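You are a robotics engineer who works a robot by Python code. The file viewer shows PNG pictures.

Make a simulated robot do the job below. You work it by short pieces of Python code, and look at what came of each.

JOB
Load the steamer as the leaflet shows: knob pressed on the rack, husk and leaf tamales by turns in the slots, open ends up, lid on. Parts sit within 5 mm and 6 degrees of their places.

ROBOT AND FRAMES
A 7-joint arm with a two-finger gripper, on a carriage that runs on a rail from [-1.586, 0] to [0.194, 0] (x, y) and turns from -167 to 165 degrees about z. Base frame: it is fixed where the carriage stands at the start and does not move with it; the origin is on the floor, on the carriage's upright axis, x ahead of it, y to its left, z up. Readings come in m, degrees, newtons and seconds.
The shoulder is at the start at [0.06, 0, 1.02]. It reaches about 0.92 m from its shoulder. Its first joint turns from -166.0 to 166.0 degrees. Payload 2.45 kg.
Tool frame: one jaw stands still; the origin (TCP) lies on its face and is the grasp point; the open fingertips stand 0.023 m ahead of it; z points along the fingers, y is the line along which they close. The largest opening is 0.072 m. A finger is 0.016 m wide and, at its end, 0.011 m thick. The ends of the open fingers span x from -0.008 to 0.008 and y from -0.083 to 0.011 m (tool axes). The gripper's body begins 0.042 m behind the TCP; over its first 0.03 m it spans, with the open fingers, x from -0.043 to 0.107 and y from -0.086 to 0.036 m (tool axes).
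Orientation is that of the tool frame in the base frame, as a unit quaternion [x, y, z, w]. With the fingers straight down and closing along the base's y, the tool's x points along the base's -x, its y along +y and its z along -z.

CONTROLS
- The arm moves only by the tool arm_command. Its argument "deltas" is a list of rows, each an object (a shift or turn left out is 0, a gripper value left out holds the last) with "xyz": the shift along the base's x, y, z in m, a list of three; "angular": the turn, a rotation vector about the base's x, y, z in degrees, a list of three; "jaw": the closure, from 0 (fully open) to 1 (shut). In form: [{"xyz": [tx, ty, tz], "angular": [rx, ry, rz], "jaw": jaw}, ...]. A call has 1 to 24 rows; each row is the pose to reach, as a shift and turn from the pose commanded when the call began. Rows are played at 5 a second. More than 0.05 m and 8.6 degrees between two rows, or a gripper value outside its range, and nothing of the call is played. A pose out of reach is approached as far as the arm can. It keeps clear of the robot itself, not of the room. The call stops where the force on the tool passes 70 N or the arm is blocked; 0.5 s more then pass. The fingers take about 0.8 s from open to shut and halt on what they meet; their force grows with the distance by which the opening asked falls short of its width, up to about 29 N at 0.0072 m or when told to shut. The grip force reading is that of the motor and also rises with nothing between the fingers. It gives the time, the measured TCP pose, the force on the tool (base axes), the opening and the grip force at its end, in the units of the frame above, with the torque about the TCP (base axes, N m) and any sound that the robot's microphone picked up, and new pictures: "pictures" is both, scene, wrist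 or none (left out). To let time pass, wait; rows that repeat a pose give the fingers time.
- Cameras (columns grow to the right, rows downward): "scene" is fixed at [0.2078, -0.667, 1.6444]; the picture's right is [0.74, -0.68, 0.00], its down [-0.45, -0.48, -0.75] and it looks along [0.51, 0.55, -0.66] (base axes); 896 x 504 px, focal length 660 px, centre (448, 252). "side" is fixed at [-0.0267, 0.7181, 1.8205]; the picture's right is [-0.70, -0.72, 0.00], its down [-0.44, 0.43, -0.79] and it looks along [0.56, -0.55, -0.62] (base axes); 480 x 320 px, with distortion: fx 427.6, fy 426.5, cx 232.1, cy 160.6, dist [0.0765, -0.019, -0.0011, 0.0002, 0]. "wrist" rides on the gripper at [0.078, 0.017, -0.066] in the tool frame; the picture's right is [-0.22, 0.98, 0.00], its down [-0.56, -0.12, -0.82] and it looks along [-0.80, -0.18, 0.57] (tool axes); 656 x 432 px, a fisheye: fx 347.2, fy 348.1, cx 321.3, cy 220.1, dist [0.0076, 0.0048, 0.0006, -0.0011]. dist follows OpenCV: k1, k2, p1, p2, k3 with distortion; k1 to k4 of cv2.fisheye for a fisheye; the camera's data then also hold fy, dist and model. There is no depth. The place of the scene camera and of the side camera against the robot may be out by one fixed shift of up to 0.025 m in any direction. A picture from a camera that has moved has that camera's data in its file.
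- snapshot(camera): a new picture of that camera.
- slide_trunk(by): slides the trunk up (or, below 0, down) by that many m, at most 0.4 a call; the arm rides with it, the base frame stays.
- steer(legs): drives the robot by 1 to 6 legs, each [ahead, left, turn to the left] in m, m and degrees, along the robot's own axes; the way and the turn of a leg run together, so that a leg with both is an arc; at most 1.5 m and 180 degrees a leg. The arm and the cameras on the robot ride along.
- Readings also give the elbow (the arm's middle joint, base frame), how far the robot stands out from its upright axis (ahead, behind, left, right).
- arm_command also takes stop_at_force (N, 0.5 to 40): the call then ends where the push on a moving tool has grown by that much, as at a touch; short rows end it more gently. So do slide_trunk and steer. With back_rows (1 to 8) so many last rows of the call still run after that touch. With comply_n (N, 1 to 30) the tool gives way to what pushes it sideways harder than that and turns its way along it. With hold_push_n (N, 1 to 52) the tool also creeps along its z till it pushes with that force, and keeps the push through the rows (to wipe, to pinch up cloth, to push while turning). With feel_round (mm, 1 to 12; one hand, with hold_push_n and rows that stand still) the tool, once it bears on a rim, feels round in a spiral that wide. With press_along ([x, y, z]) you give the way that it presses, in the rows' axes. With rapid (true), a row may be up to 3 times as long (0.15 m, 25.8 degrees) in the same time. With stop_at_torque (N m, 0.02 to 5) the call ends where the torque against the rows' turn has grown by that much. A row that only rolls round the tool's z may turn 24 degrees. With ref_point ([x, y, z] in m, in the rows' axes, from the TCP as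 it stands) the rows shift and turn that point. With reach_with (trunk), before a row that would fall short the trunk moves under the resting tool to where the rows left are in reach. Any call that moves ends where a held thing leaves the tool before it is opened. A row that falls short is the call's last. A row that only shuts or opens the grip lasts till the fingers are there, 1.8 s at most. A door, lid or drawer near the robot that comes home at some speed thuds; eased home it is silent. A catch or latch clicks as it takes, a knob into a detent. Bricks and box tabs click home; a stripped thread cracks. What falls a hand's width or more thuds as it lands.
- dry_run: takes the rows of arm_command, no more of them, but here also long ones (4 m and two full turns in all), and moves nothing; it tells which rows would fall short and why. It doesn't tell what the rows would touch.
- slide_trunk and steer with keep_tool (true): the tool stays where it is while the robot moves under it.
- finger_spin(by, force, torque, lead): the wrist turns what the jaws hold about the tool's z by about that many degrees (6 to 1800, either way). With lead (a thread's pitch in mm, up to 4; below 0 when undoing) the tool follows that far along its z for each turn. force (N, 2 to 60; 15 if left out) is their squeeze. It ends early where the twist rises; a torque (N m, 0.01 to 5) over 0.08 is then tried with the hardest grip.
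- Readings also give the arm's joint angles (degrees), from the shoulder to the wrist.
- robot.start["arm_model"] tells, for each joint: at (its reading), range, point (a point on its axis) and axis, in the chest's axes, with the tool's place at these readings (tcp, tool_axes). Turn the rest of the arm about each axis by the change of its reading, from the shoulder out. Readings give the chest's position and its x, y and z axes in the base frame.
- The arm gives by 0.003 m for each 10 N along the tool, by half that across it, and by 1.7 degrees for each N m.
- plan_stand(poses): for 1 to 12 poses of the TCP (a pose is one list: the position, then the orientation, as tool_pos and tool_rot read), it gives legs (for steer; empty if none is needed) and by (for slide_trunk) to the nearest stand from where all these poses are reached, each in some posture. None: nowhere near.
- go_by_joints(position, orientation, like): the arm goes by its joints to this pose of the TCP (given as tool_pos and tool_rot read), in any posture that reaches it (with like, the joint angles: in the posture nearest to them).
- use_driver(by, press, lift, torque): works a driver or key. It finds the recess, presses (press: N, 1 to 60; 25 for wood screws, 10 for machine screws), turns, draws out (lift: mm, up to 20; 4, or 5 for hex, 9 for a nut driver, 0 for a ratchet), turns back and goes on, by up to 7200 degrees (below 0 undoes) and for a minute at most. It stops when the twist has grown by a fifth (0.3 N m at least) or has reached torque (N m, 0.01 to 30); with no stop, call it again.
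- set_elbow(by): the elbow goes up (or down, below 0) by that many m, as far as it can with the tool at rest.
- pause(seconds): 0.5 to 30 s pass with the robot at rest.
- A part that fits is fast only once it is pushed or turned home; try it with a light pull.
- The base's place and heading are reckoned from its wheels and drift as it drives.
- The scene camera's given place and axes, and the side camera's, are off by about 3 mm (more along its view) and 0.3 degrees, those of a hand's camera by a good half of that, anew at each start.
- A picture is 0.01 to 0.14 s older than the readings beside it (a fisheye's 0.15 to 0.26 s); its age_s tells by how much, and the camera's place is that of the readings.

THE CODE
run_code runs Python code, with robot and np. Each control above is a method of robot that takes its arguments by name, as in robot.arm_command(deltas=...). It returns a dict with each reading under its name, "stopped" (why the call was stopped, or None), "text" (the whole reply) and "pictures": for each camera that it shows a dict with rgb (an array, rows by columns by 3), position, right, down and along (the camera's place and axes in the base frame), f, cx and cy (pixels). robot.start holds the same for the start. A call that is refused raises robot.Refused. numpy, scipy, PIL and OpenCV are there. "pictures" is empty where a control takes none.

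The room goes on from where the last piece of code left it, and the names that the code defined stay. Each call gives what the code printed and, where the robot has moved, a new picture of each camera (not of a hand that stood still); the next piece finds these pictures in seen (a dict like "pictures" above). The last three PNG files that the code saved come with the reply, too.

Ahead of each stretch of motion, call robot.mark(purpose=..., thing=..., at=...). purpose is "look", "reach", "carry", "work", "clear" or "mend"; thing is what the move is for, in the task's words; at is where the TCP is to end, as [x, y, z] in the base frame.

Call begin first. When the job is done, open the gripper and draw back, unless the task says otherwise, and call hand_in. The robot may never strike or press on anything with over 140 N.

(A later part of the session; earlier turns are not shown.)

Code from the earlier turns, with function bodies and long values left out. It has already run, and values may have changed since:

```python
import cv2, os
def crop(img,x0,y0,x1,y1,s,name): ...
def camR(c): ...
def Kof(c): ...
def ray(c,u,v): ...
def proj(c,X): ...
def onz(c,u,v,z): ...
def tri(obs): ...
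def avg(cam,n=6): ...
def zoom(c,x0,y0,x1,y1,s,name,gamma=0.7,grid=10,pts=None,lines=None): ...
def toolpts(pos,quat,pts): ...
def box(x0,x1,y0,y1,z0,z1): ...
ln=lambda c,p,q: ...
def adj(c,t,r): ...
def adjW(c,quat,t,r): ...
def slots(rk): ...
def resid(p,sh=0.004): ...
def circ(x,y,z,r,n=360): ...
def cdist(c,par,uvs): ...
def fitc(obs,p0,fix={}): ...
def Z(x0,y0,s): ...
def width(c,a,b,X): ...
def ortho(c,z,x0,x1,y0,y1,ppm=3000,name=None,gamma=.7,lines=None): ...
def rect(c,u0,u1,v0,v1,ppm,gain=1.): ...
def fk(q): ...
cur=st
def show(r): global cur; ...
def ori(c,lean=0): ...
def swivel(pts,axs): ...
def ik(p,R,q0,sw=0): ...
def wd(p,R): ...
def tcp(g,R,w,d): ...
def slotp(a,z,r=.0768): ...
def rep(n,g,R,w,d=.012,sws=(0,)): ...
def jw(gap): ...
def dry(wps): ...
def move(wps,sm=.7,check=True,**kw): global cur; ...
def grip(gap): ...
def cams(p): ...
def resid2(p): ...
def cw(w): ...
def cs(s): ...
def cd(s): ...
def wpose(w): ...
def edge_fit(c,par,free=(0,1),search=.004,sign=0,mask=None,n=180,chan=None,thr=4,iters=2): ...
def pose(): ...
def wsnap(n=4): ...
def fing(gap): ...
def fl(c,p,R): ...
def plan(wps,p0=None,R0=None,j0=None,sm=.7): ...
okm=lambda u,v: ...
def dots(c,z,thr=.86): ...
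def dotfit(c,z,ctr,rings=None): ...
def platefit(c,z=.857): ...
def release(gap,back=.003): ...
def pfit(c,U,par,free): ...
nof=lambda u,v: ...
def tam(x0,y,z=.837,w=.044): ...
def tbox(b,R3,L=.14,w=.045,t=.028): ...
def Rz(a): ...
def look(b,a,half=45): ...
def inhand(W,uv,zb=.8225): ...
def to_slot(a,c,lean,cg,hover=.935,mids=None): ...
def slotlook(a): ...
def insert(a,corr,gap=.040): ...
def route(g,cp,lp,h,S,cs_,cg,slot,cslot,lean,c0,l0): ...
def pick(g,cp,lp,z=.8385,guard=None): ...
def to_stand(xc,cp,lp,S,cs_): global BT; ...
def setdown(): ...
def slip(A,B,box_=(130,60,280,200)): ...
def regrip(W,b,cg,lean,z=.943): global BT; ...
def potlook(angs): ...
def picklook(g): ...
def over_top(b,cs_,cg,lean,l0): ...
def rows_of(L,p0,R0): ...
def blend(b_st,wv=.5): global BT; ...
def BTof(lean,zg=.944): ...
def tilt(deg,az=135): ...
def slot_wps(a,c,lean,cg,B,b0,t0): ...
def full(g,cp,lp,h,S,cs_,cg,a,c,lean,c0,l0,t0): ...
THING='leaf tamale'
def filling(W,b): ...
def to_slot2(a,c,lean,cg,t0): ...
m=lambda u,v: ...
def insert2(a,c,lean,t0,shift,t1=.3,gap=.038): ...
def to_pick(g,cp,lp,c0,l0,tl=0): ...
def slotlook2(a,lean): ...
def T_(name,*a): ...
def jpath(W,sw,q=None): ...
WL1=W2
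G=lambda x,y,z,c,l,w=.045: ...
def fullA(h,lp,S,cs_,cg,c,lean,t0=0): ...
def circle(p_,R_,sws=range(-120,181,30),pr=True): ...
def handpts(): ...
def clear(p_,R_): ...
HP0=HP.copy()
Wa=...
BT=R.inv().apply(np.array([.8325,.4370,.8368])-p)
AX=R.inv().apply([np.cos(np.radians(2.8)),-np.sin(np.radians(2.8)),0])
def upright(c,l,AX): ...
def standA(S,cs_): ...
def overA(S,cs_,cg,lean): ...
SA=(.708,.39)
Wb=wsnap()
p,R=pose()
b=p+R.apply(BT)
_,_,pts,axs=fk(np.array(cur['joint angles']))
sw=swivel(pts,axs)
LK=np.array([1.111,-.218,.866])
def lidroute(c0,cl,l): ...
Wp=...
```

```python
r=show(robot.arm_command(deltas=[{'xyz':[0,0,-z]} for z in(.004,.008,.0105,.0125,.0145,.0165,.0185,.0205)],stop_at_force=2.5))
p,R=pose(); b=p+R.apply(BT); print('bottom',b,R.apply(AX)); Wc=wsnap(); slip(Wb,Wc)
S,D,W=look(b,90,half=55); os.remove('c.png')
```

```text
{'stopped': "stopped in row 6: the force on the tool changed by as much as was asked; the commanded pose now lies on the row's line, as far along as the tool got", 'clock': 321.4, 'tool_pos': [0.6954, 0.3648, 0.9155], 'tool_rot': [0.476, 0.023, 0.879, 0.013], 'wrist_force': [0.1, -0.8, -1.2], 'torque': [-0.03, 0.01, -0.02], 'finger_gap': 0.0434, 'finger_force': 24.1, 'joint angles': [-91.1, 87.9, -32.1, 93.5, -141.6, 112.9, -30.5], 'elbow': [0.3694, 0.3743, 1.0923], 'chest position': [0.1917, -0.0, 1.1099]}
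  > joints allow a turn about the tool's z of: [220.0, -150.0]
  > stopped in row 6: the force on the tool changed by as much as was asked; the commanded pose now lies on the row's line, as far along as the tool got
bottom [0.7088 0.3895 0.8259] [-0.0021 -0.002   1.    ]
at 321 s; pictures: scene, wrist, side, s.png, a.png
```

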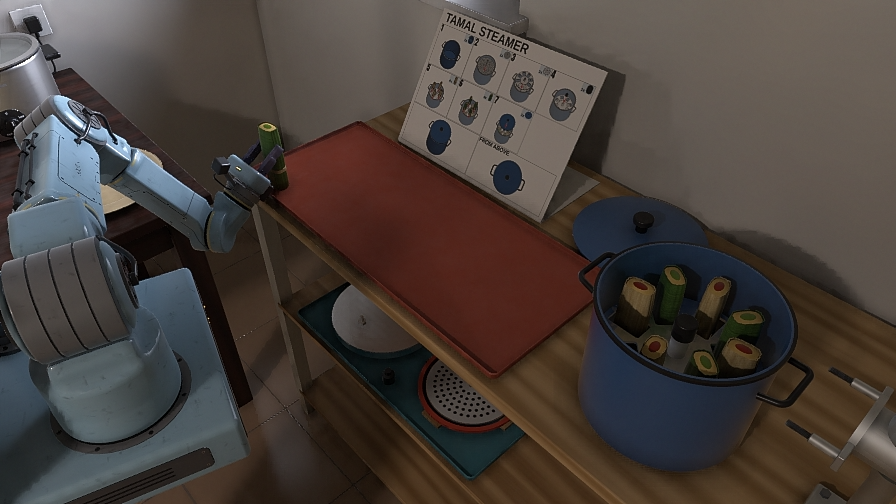

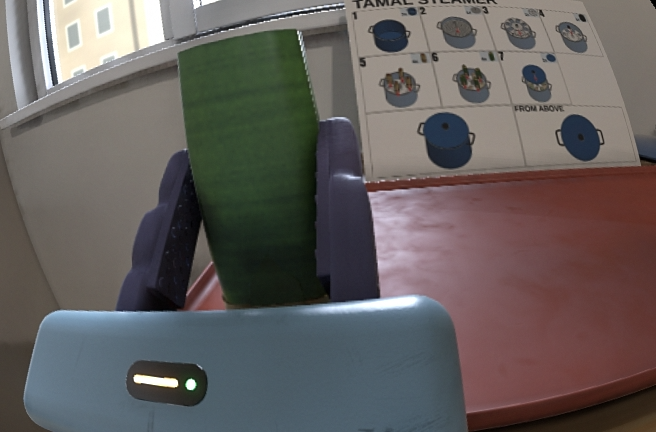

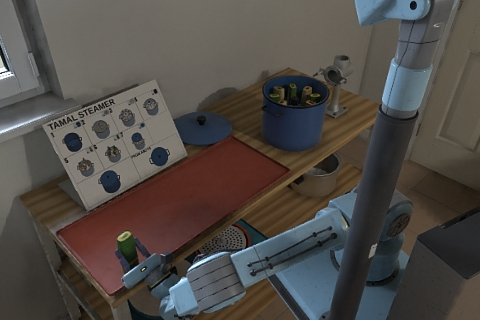

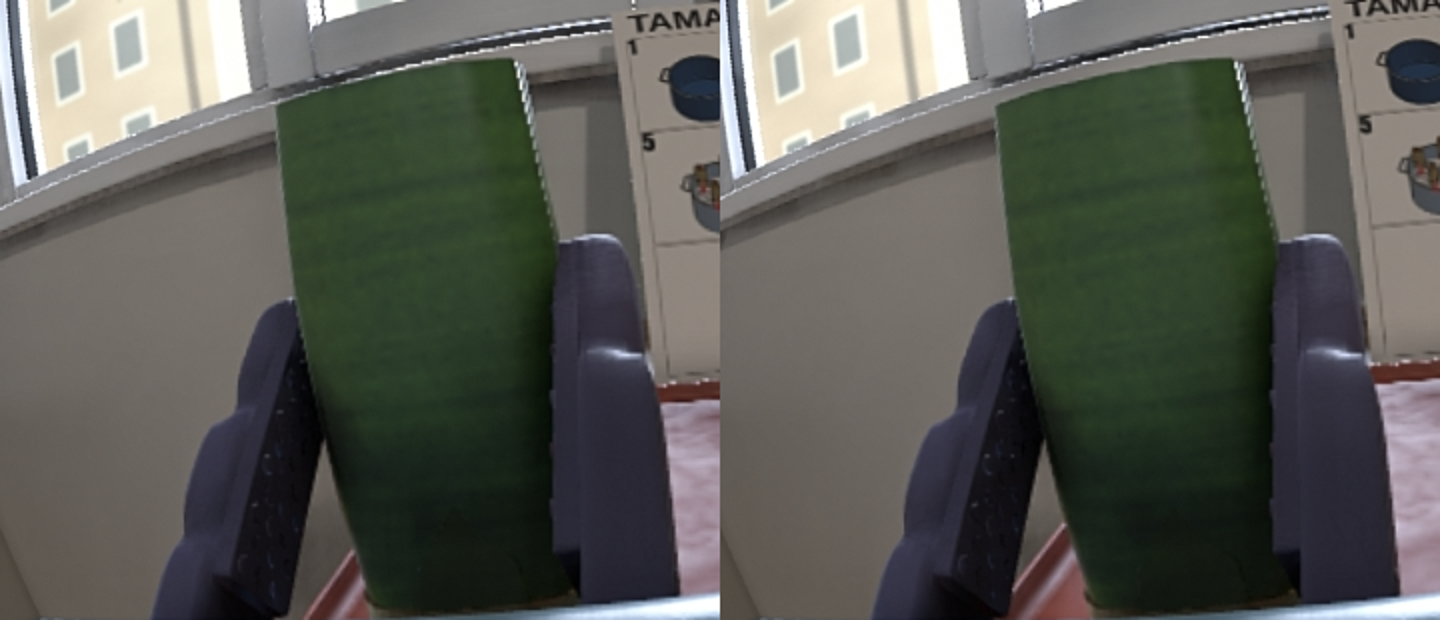

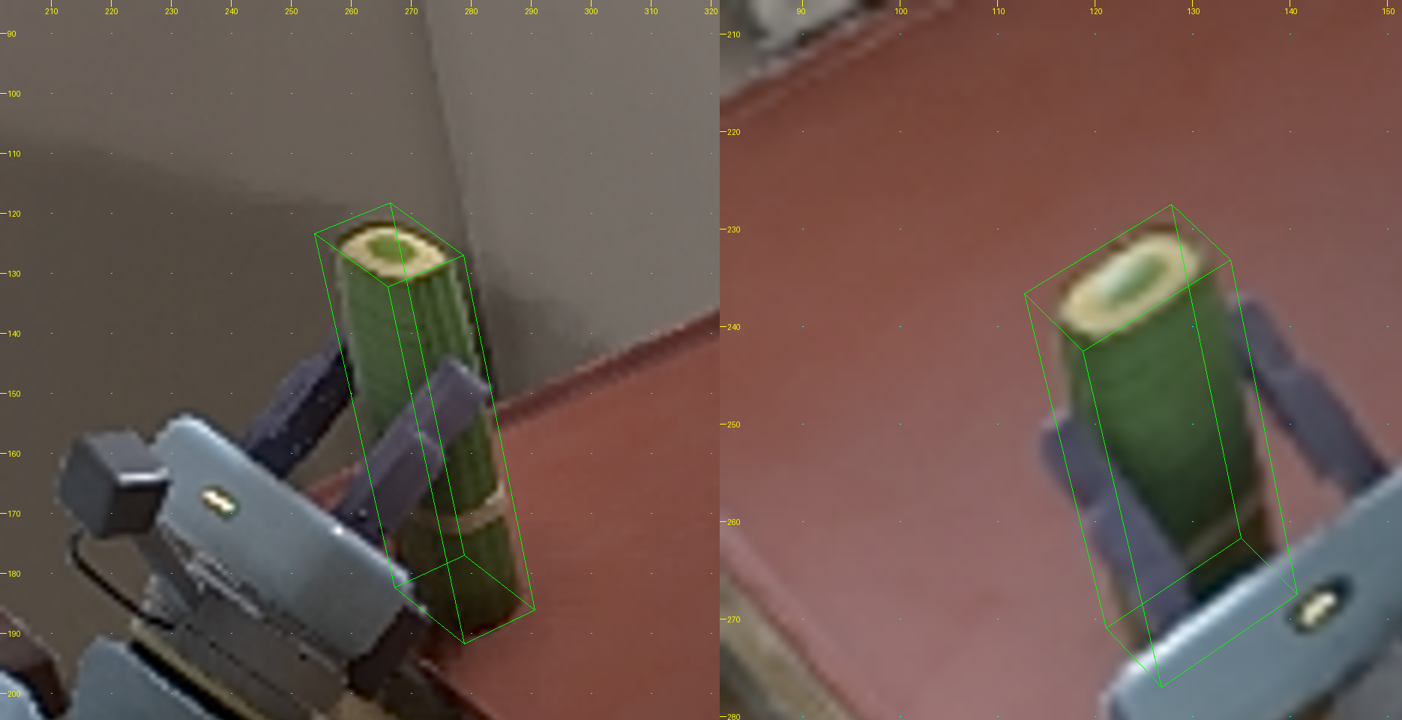

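```python
r=show(robot.arm_command(deltas=[{'xyz':[0,0,-z]} for z in(.0018,.0018,.0018)]))
p,R=pose(); b=p+R.apply(BT); print('bottom',b,R.apply(AX)); Wc=wsnap(); slip(Wb,Wc)
```

```text
{'stopped': None, 'clock': 322.7, 'tool_pos': [0.6945, 0.3655, 0.9156], 'tool_rot': [0.476, 0.023, 0.879, 0.012], 'wrist_force': [-0.5, 0.0, 0.5], 'torque': [-0.01, 0.02, 0.0], 'finger_gap': 0.0434, 'finger_force': 24.2, 'joint angles': [-91.1, 88.1, -32.1, 93.3, -141.4, 113.0, -30.6], 'elbow': [0.3681, 0.3734, 1.0913], 'chest position': [0.1916, -0.0002, 1.1099]}
  > mean force: [0.05, 0.17, -0.87]
  > joints allow a turn about the tool's z of: [220.0, -150.0]
bottom [0.7085 0.3901 0.825 ] [-0.0028 -0.0029  1.    ]
at 323 s; pictures: scene, wrist, side, s.png
```

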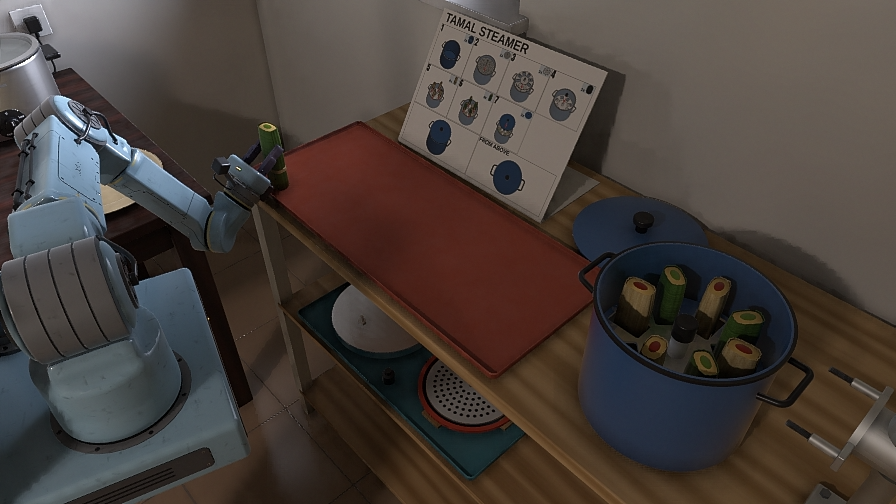

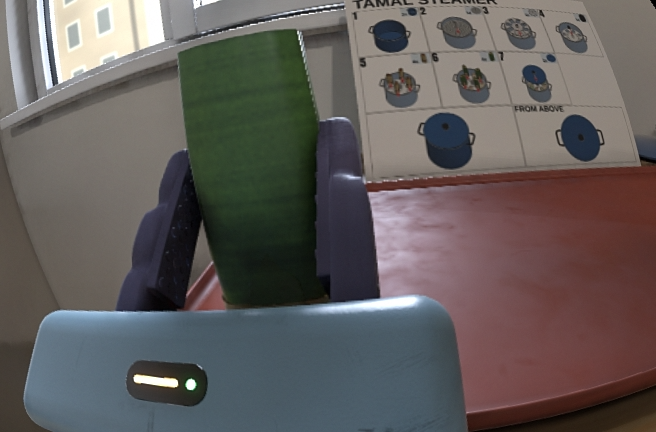

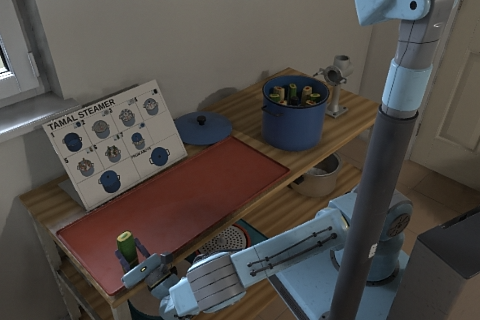

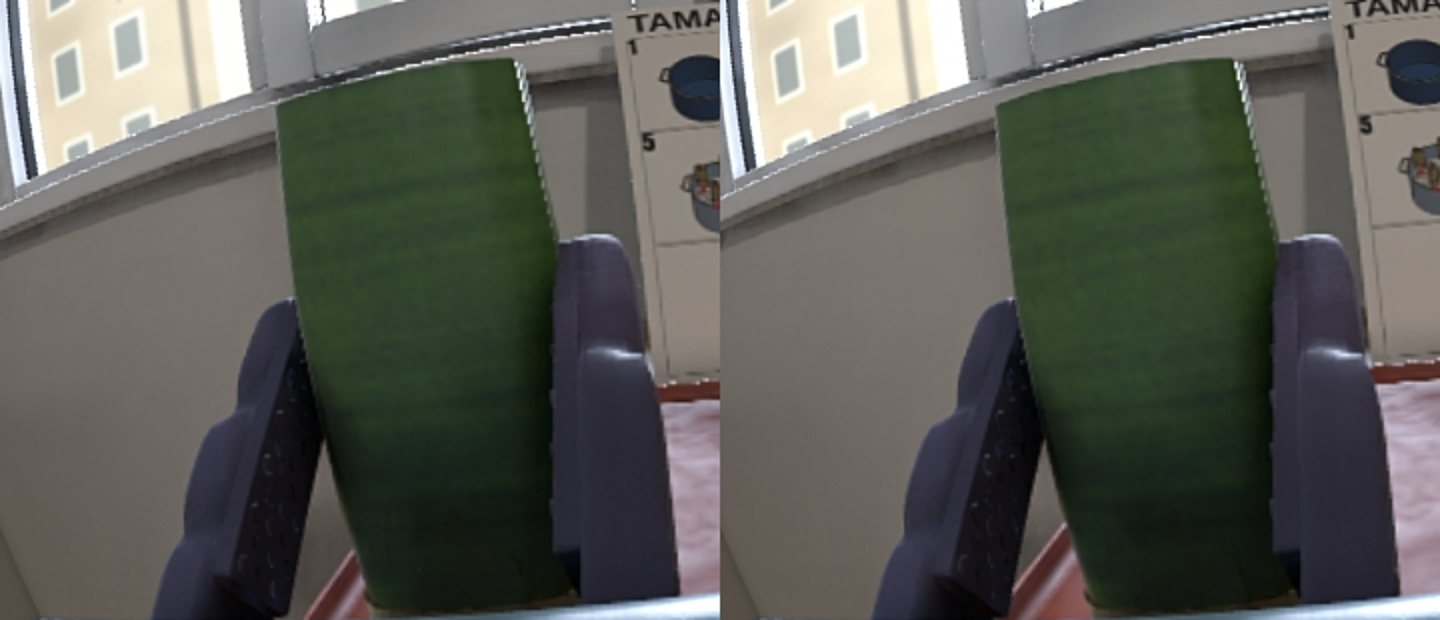

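```python
release(.060); b[2]=.8225
S,D,W=look(b,90,half=55); os.remove('c.png')
p,R=pose(); y=R.apply([0,1,0])
Wo=[(p+y*.009+[-.002,0,.004],R,.066,.006)]+[w_+(gp,v) for w_,gp,v in zip(overA(b[:2],360,270,6),(None,None,.056,.048),(.02,.025,None,None))]
L=plan(Wo)
def fingpts(gap):
    return np.array([[x,yy,z] for x in(-.008,.008) for yy in(0,.011,-gap,-gap-.011) for z in np.linspace(-.042,.023,14)])
for p_,R_,j in L:
    gap=.072*(1-j); out=[]
    for P in(fingpts(gap),HP0):
        X=p_+R_.apply(P)-b; d=np.linalg.norm(np.maximum(np.abs(X-[0,0,.07])-[.014,.0225,.07],0),axis=1); out.append(round(d.min()*1000))
    print(out,end=' ')
```

```text
{'stopped': None, 'clock': 323.2, 'tool_pos': [0.6952, 0.3641, 0.9141], 'tool_rot': [0.476, 0.023, 0.879, 0.012], 'wrist_force': [-0.4, -0.6, 0.0], 'torque': [0.01, 0.02, -0.01], 'finger_gap': 0.0597, 'finger_force': 0.0, 'joint angles': [-91.1, 88.2, -32.1, 93.2, -141.4, 113.0, -30.6], 'elbow': [0.3665, 0.3742, 1.0899], 'chest position': [0.1916, -0.0002, 1.1099]}
  > mean force: [-0.2, 0.01, 0.4]
  > joints allow a turn about the tool's z of: [220.0, -150.0]
[0, 12] [2, 13] [6, 15] [9, 21] [9, 29] [9, 36] [14, 42] [23, 46] [26, 48] [25, 49] [25, 50] [25, 53] [25, 57] [25, 61] [25, 65] [25, 68] [24, 70] [22, 72] [21, 74] [19, 75] [18, 76] [17, 77] [17, 77] [16, 77] [16, 77]
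at 323 s; pictures: scene, wrist, side, a.png
```

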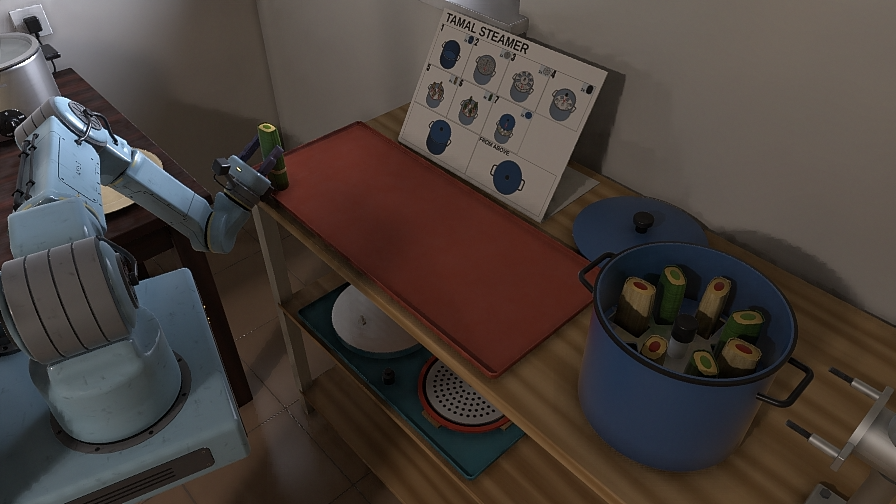

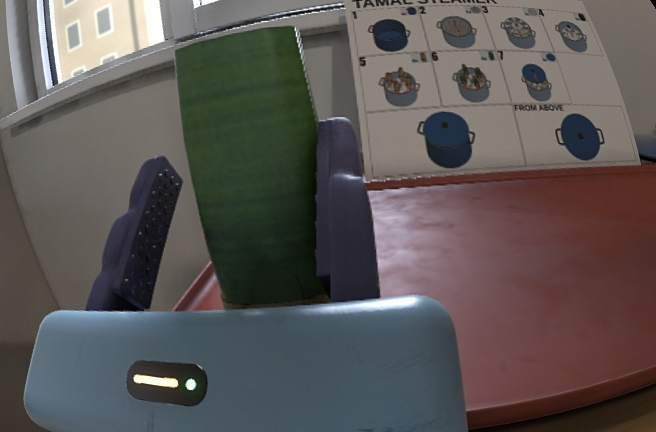

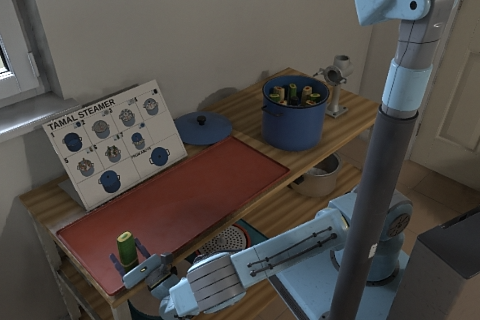

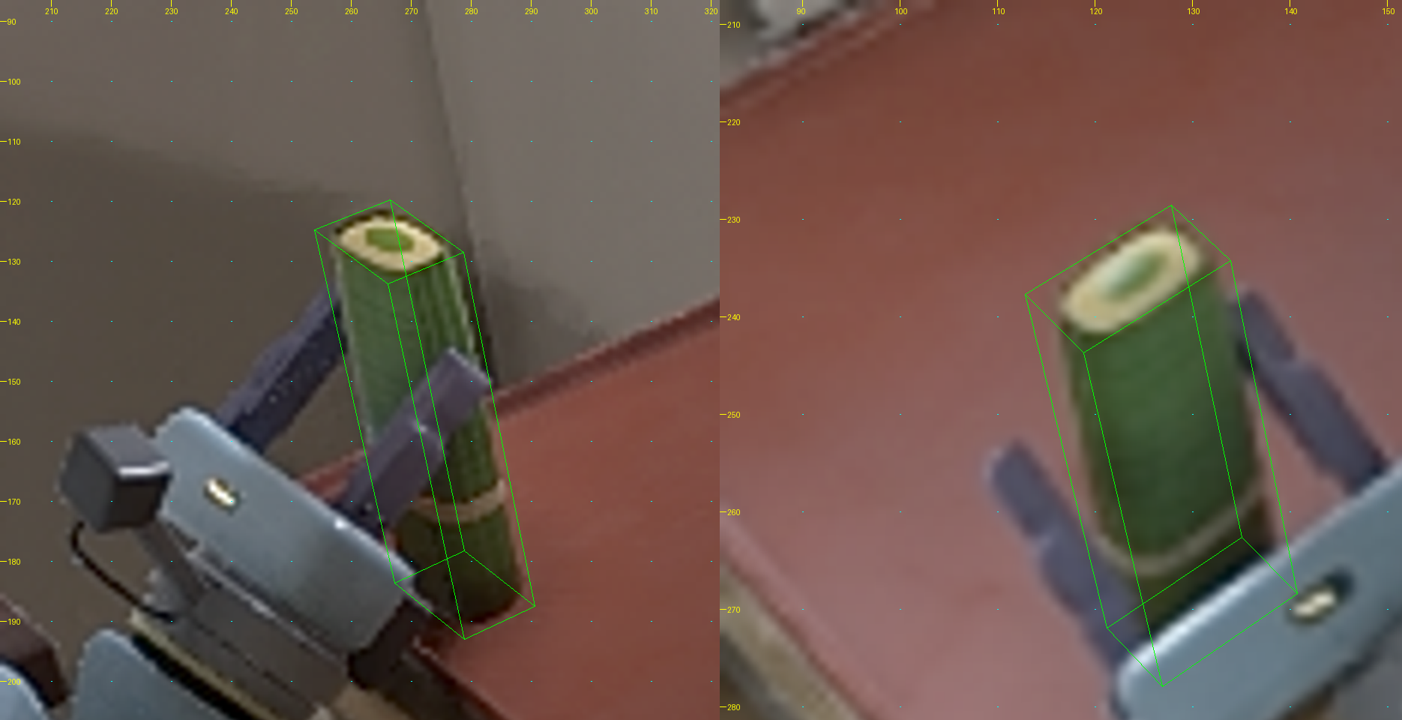

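```python
robot.mark(purpose='reach',thing=THING,at=list(tcp([b[0],b[1],.944],ori(270,6),.03,.012)))
r=move(Wo); S,D,W=look(b,270,half=55); print(filling(W,b))
```

```text
{'stopped': None, 'clock': 329.0, 'tool_pos': [0.6868, 0.3884, 1.0022], 'tool_rot': [-0.706, 0.707, -0.038, -0.037], 'wrist_force': [-0.4, 0.1, 0.5], 'torque': [0.01, -0.01, 0.01], 'finger_gap': 0.049, 'finger_force': 0.1, 'joint angles': [-46.9, 50.3, 22.0, 79.1, -43.8, 70.2, -48.8], 'elbow': [0.5287, 0.1704, 1.3412], 'chest position': [0.1917, -0.0, 1.1099]}
  > joints allow a turn about the tool's z of: [330.0, -130.0]
  rows 25 err mm [-0.1  0.7  0. ] deg [-0.06 -0.07 -0.02]
filling [264.1 125.3] [  36   43 1096] pred (np.int64(262), np.int64(128))
[264.0575 125.2637]
at 329 s; pictures: scene, wrist, side, a.png, c.png
```

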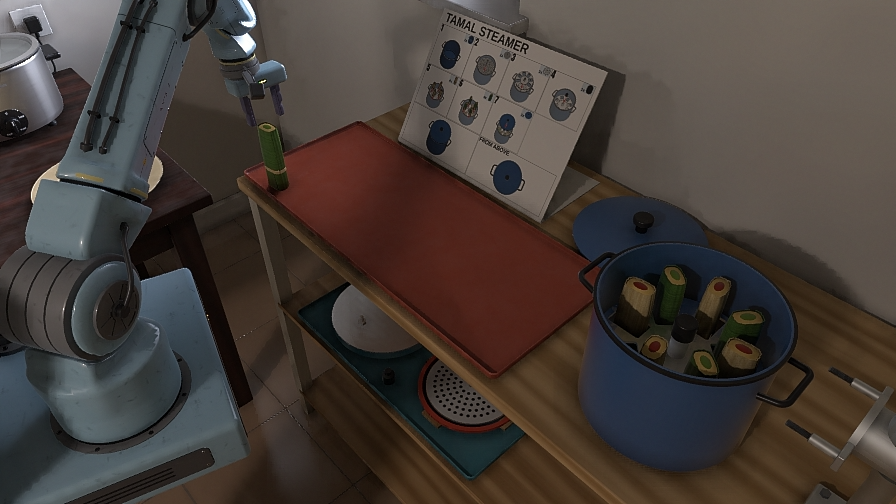

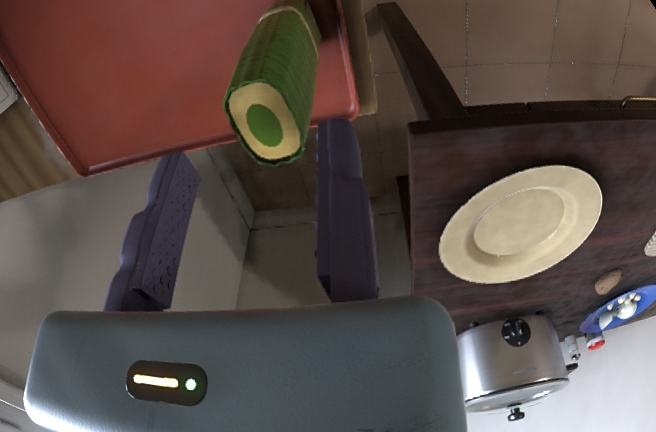

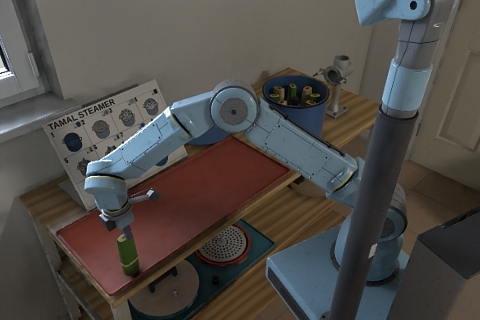

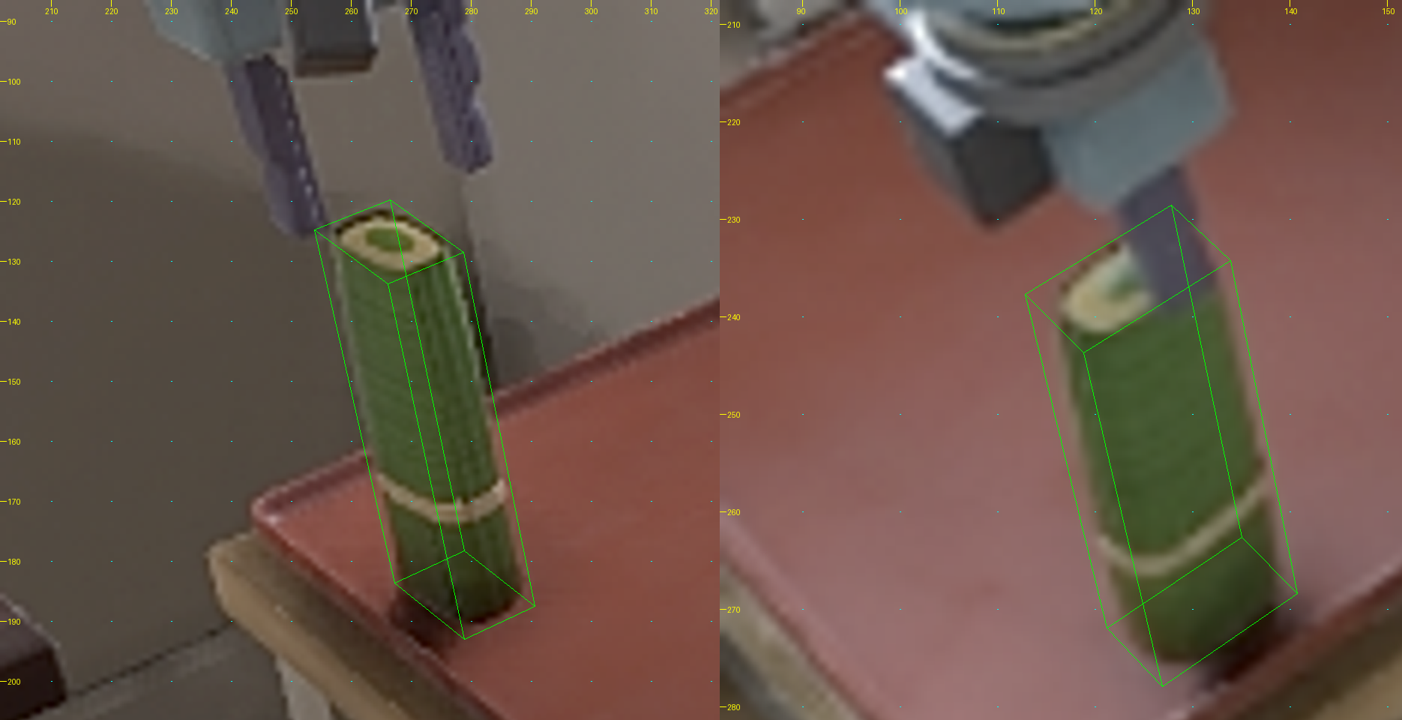

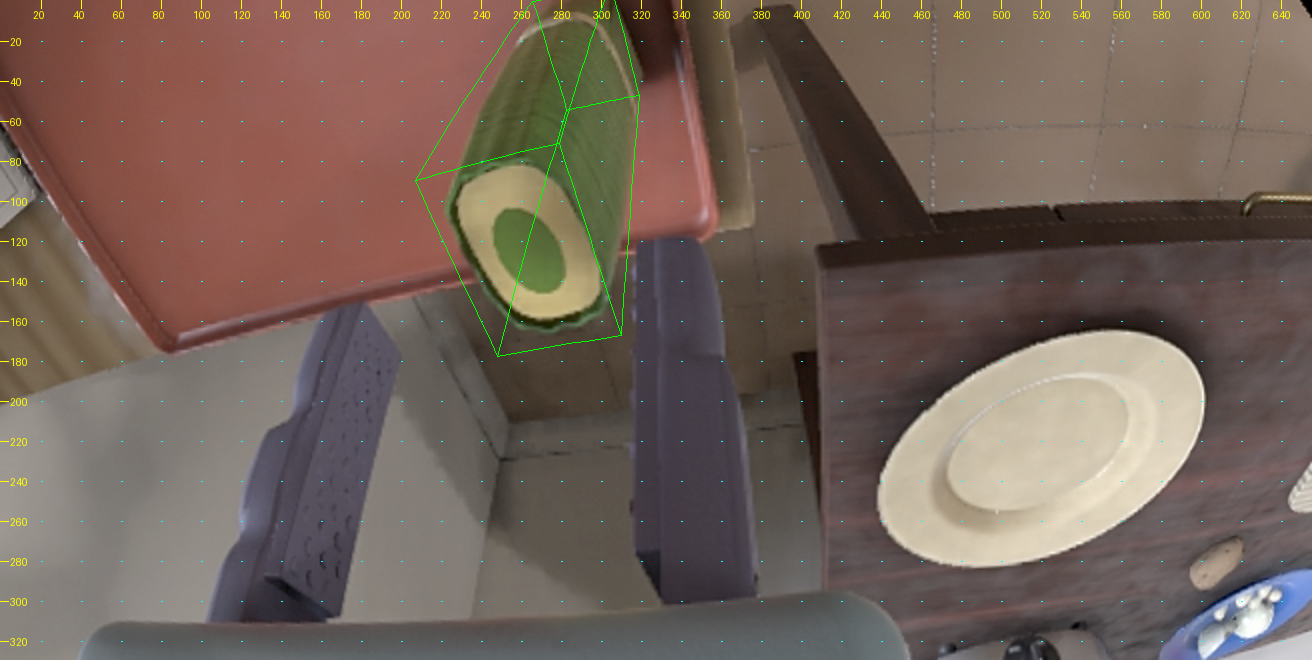

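```python
B=BTof(6); Rf=ori(315,6)
t=dry([G(*b[:2],.944,270,6,.027)]+slot_wps(135,315,6,270,B,b,.5)+[(slotp(135,.853)-Rf.apply(B),Rf)]+lidroute(315,347,63)); print(t)
t=dry([G(*b[:2],.944,270,6,.027)]+slot_wps(135,315,6,270,B,b,.5)+[(slotp(135,.853)-Rf.apply(B),Rf)]); assert 'every row' in t,t
Wn=regrip(W,b,270,6,.9445); blend(b,.5); print(BT)
r=to_slot2(135,315,6,270,.5); W2,S2=slotlook2(135,6)
```

```text
every row is in reach
filling [264.1 125.3] [  36   43 1096] pred (np.int64(262), np.int64(128))
[0.7073 0.3891 0.961 ] [0.7085 0.3901 0.8225]
{'stopped': None, 'clock': 330.7, 'tool_pos': [0.6942, 0.3878, 0.959], 'tool_rot': [0.707, -0.706, 0.034, 0.038], 'wrist_force': [-0.9, 0.8, -0.1], 'torque': [0.04, -0.03, -0.01], 'finger_gap': 0.0402, 'finger_force': 0.0, 'joint angles': [-46.6, 54.4, 21.5, 79.1, -43.7, 65.5, -47.0], 'elbow': [0.5398, 0.1795, 1.3184], 'chest position': [0.1916, -0.0001, 1.1099]}
  > joints allow a turn about the tool's z of: [330.0, -130.0]
  rows 8 err mm [-0.1  0.1  0.7] deg [0.2  0.37 0.08]
{'stopped': None, 'clock': 331.5, 'tool_pos': [0.6944, 0.3878, 0.9589], 'tool_rot': [0.707, -0.706, 0.034, 0.038], 'wrist_force': [0.0, 0.3, 0.3], 'torque': [0.0, -0.02, 0.0], 'finger_gap': 0.0264, 'finger_force': 24.2, 'joint angles': [-46.6, 54.4, 21.4, 79.1, -43.7, 65.5, -46.9], 'elbow': [0.5433, 0.1773, 1.3191], 'chest position': [0.1917, -0.0001, 1.1099]}
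  > mean force: [0.31, -0.15, -0.16]
  > joints allow a turn about the tool's z of: [330.0, -130.0]
filling [274.6 208.5] [  49   46 1589] pred (np.int64(266), np.int64(208))
seen y -0.0139 gap/2 0.0132
[-0.0136 -0.0127  0.1337]
by stand [-0.0129 -0.0164  0.1338] by eye [-0.0136 -0.0127  0.1337]
[-0.0132 -0.0127  0.1337]
{'stopped': None, 'clock': 338.4, 'tool_pos': [0.7688, -0.407, 1.0718], 'tool_rot': [0.923, -0.38, 0.055, 0.02], 'wrist_force': [-0.2, -0.1, -0.8], 'torque': [-0.05, 0.05, 0.02], 'finger_gap': 0.0264, 'finger_force': 23.6, 'joint angles': [41.9, 52.7, 41.8, 69.5, -59.0, 75.6, -170.6], 'elbow': [0.4565, -0.2867, 1.3315], 'chest position': [0.1917, -0.0002, 1.1099]}
  > joints allow a turn about the tool's z of: [360.0, 0.0]
  rows 31 err mm [ 0.4 -0.7  0.3] deg [ 0.04 -0.3   0.09]
rim (array([ 0.8294, -0.4491,  1.0185,  0.117 ]), (53, 45, np.float64(0.27)))
disc (array([ 0.8323, -0.449 ,  0.9226,  0.1127]), (25, 11, np.float64(0.64)))
bottom [ 0.7785 -0.396   0.9354] minus slot [ 1.3 -0.4  0. ]
at 338 s; pictures: scene, wrist, side, c.png, a.png
```

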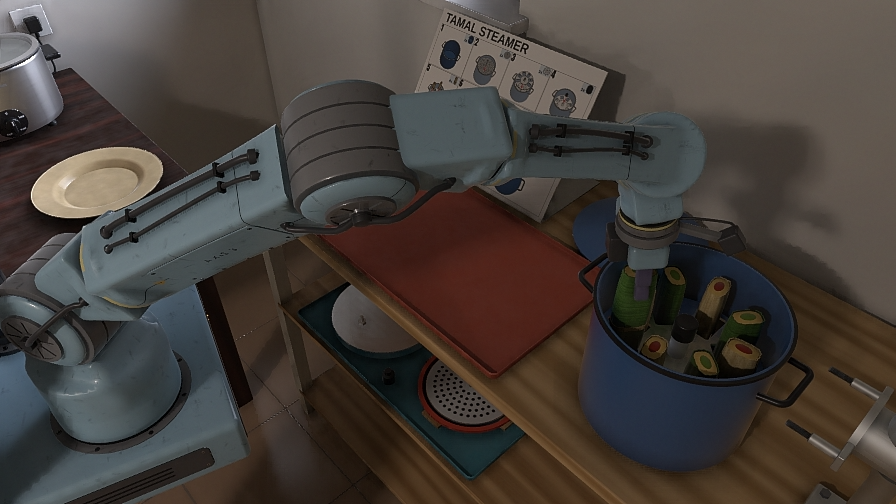

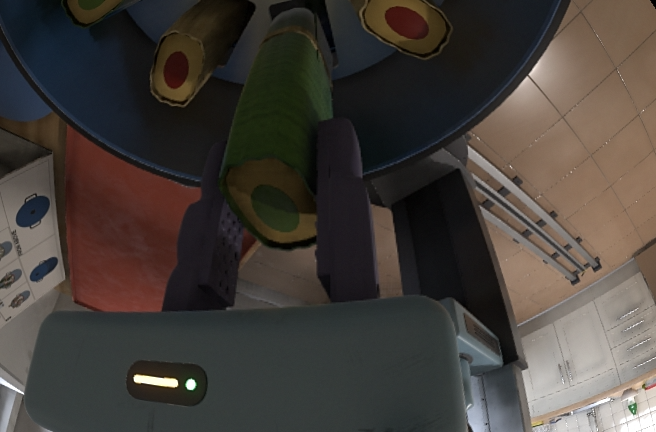

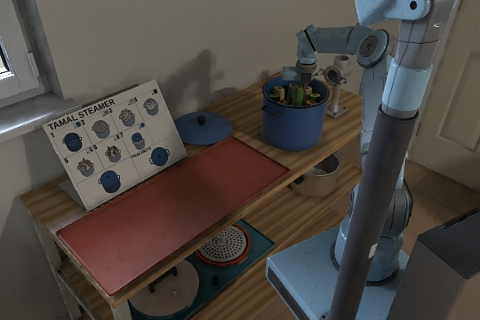

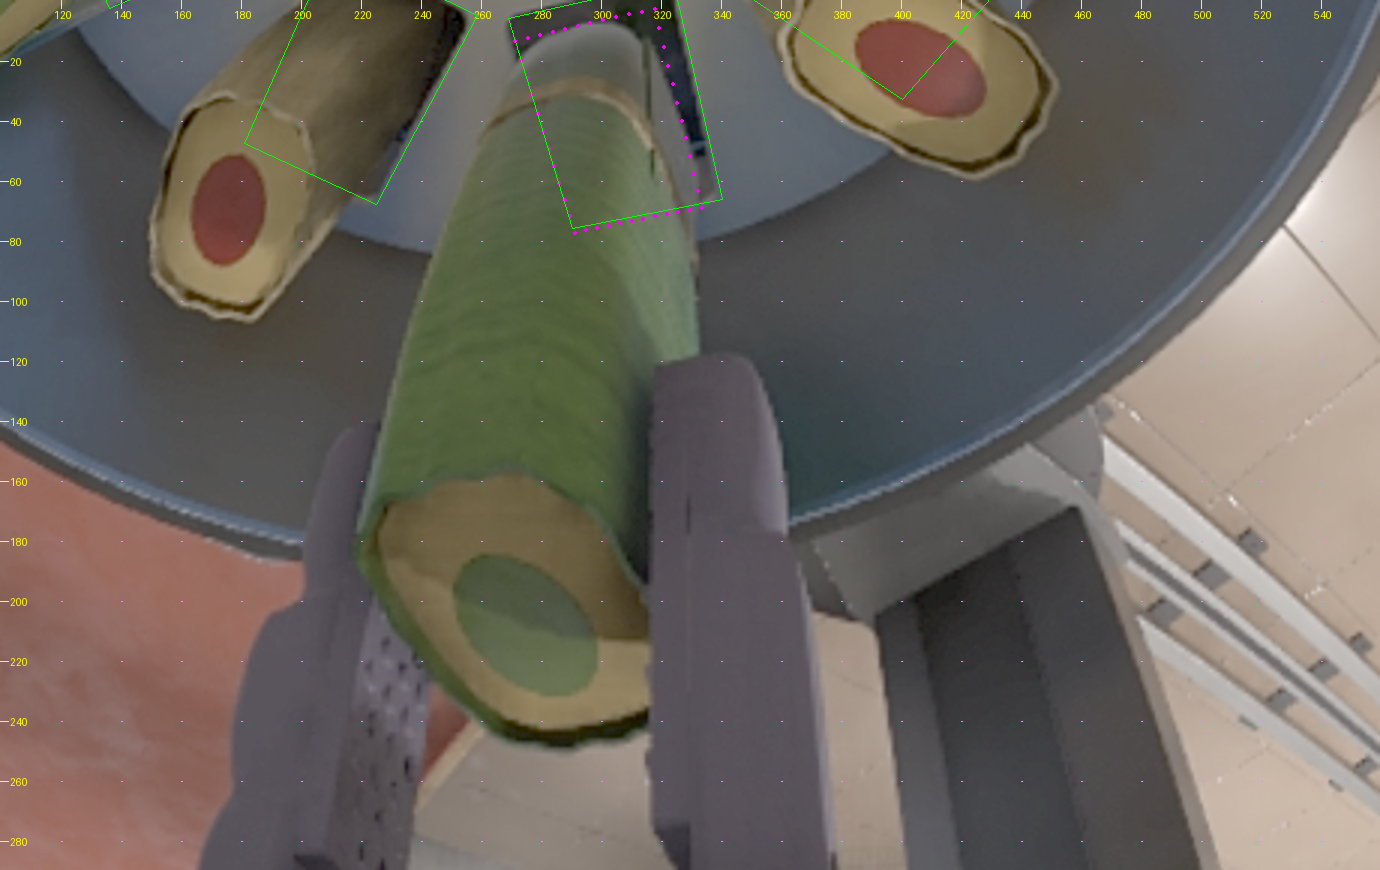

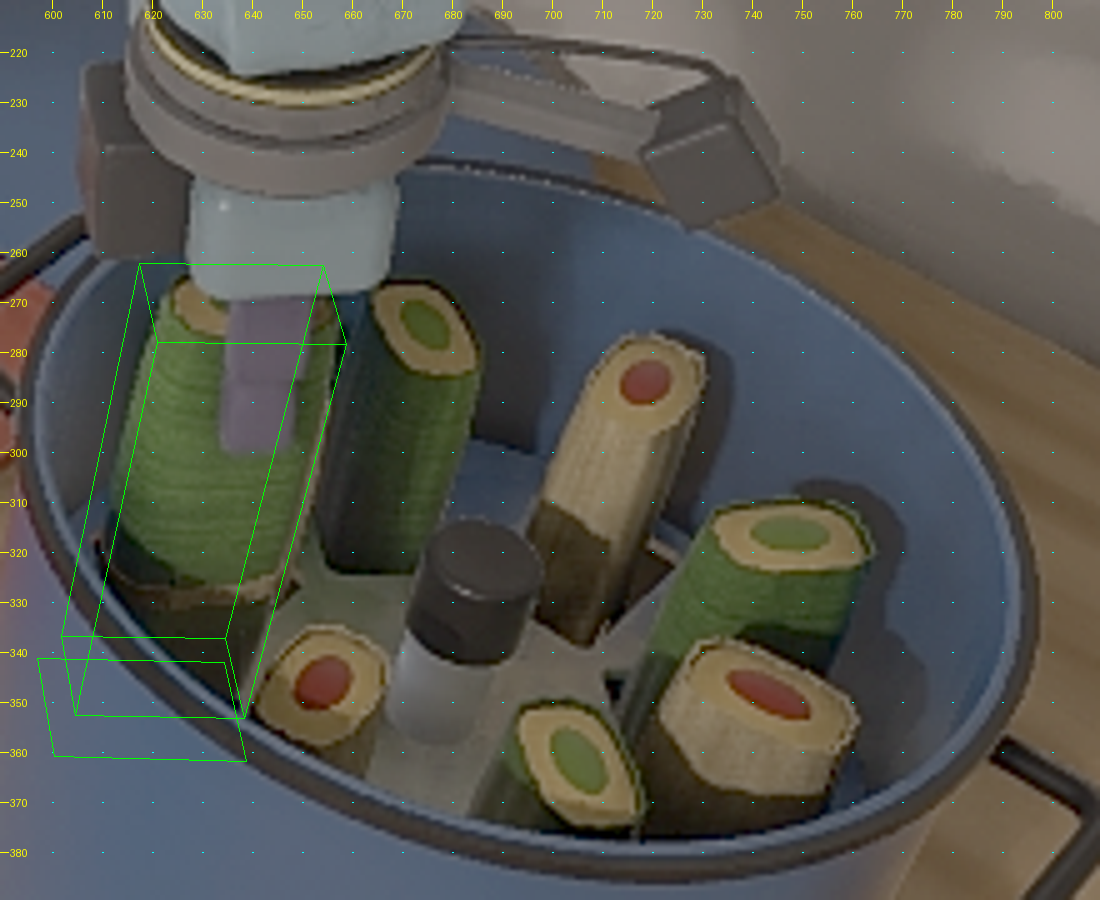

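```python
ok=insert2(135,315,6,.5,(-.0003,.0003),t1=0); print(ok); W135=wsnap(8)
```

```text
{'stopped': "stopped in row 19: the force on the tool changed by as much as was asked; the commanded pose now lies on the row's line, as far along as the tool got", 'clock': 342.7, 'tool_pos': [0.7689, -0.4081, 0.9947], 'tool_rot': [0.923, -0.381, 0.046, 0.018], 'wrist_force': [-0.6, 0.2, -0.7], 'torque': [-0.01, 0.0, -0.01], 'finger_gap': 0.0264, 'finger_force': 23.8, 'joint angles': [41.8, 58.3, 40.7, 72.6, -60.7, 68.0, -164.8], 'elbow': [0.4679, -0.3064, 1.2985], 'chest position': [0.1912, -0.0008, 1.1085]}
  > joints allow a turn about the tool's z of: [360.0, -10.0]
  > stopped in row 19: the force on the tool changed by as much as was asked; the commanded pose now lies on the row's line, as far along as the tool got
  rows 19 err mm [-0.  -0.7  8. ] deg [0.3  0.16 0.03]
bottom [ 0.7765 -0.3953  0.859 ] minus slot [-0.4 -0.   2. ]
{'stopped': None, 'clock': 343.2, 'tool_pos': [0.7672, -0.4073, 0.9976], 'tool_rot': [0.924, -0.38, 0.046, 0.018], 'wrist_force': [-0.2, 0.3, 0.1], 'torque': [0.01, 0.04, 0.0], 'finger_gap': 0.0382, 'finger_force': 0.0, 'joint angles': [41.9, 58.2, 40.7, 72.6, -60.7, 68.1, -164.9], 'elbow': [0.4666, -0.3066, 1.2976], 'chest position': [0.1911, -0.0006, 1.1085]}
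  > mean force: [0.07, -0.13, -0.7]
  > joints allow a turn about the tool's z of: [360.0, -10.0]
True
at 343 s; pictures: scene, wrist, side
```

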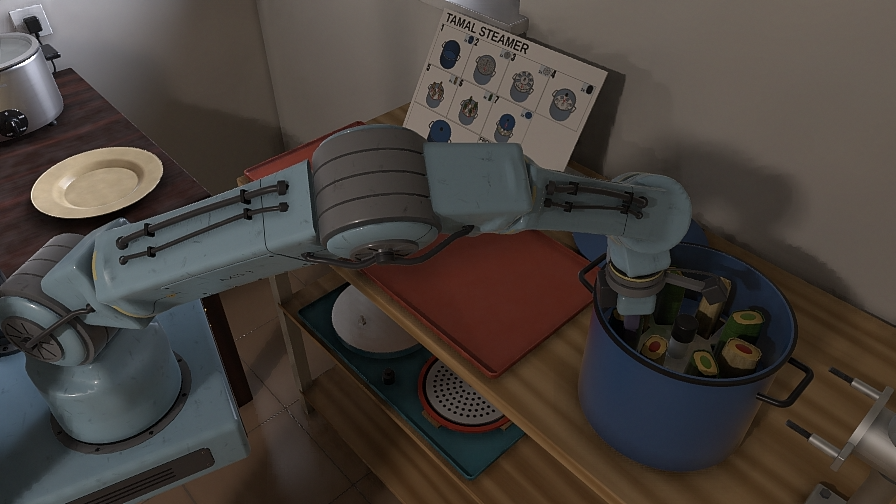

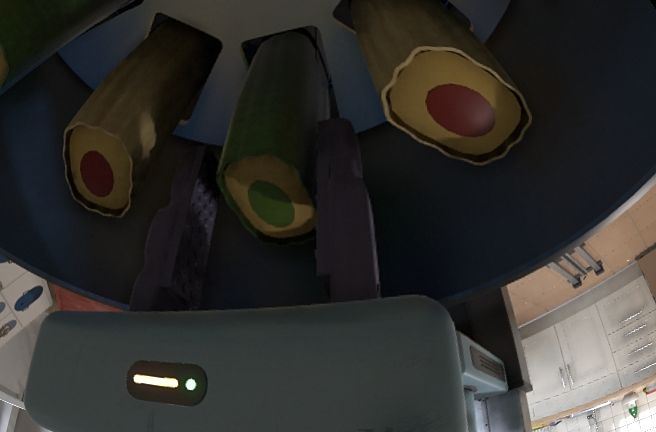

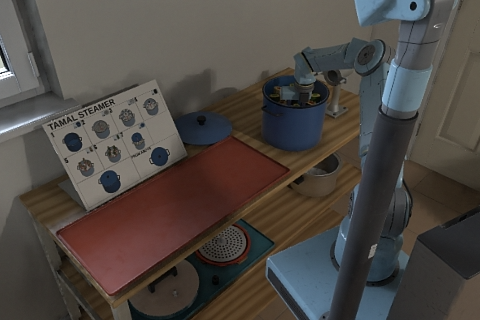

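```python
def lidlines(c,k,zt=.871,zr=.826,rr=.125):
    return [proj(c,np.c_[k[0]+r_*np.cos(a),k[1]+r_*np.sin(a),np.full(len(a),z)]) for a in [np.linspace(0,2*np.pi,90)] for r_,z in((.0185,zt),(.0185,zt-.008),(rr,zr))]
zoom(WL1,10,110,150,300,6,'a.png',grid=10,gamma=.5,lines=lidlines(WL1,LK))
zoom(S,565,185,725,305,7,'b.png',gamma=.55,lines=lidlines(S,LK))
zoom(D,165,70,335,155,8,'c.png',gamma=.55,lines=lidlines(D,LK))
```

```text
at 343 s; pictures: a.png, b.png, c.png
```

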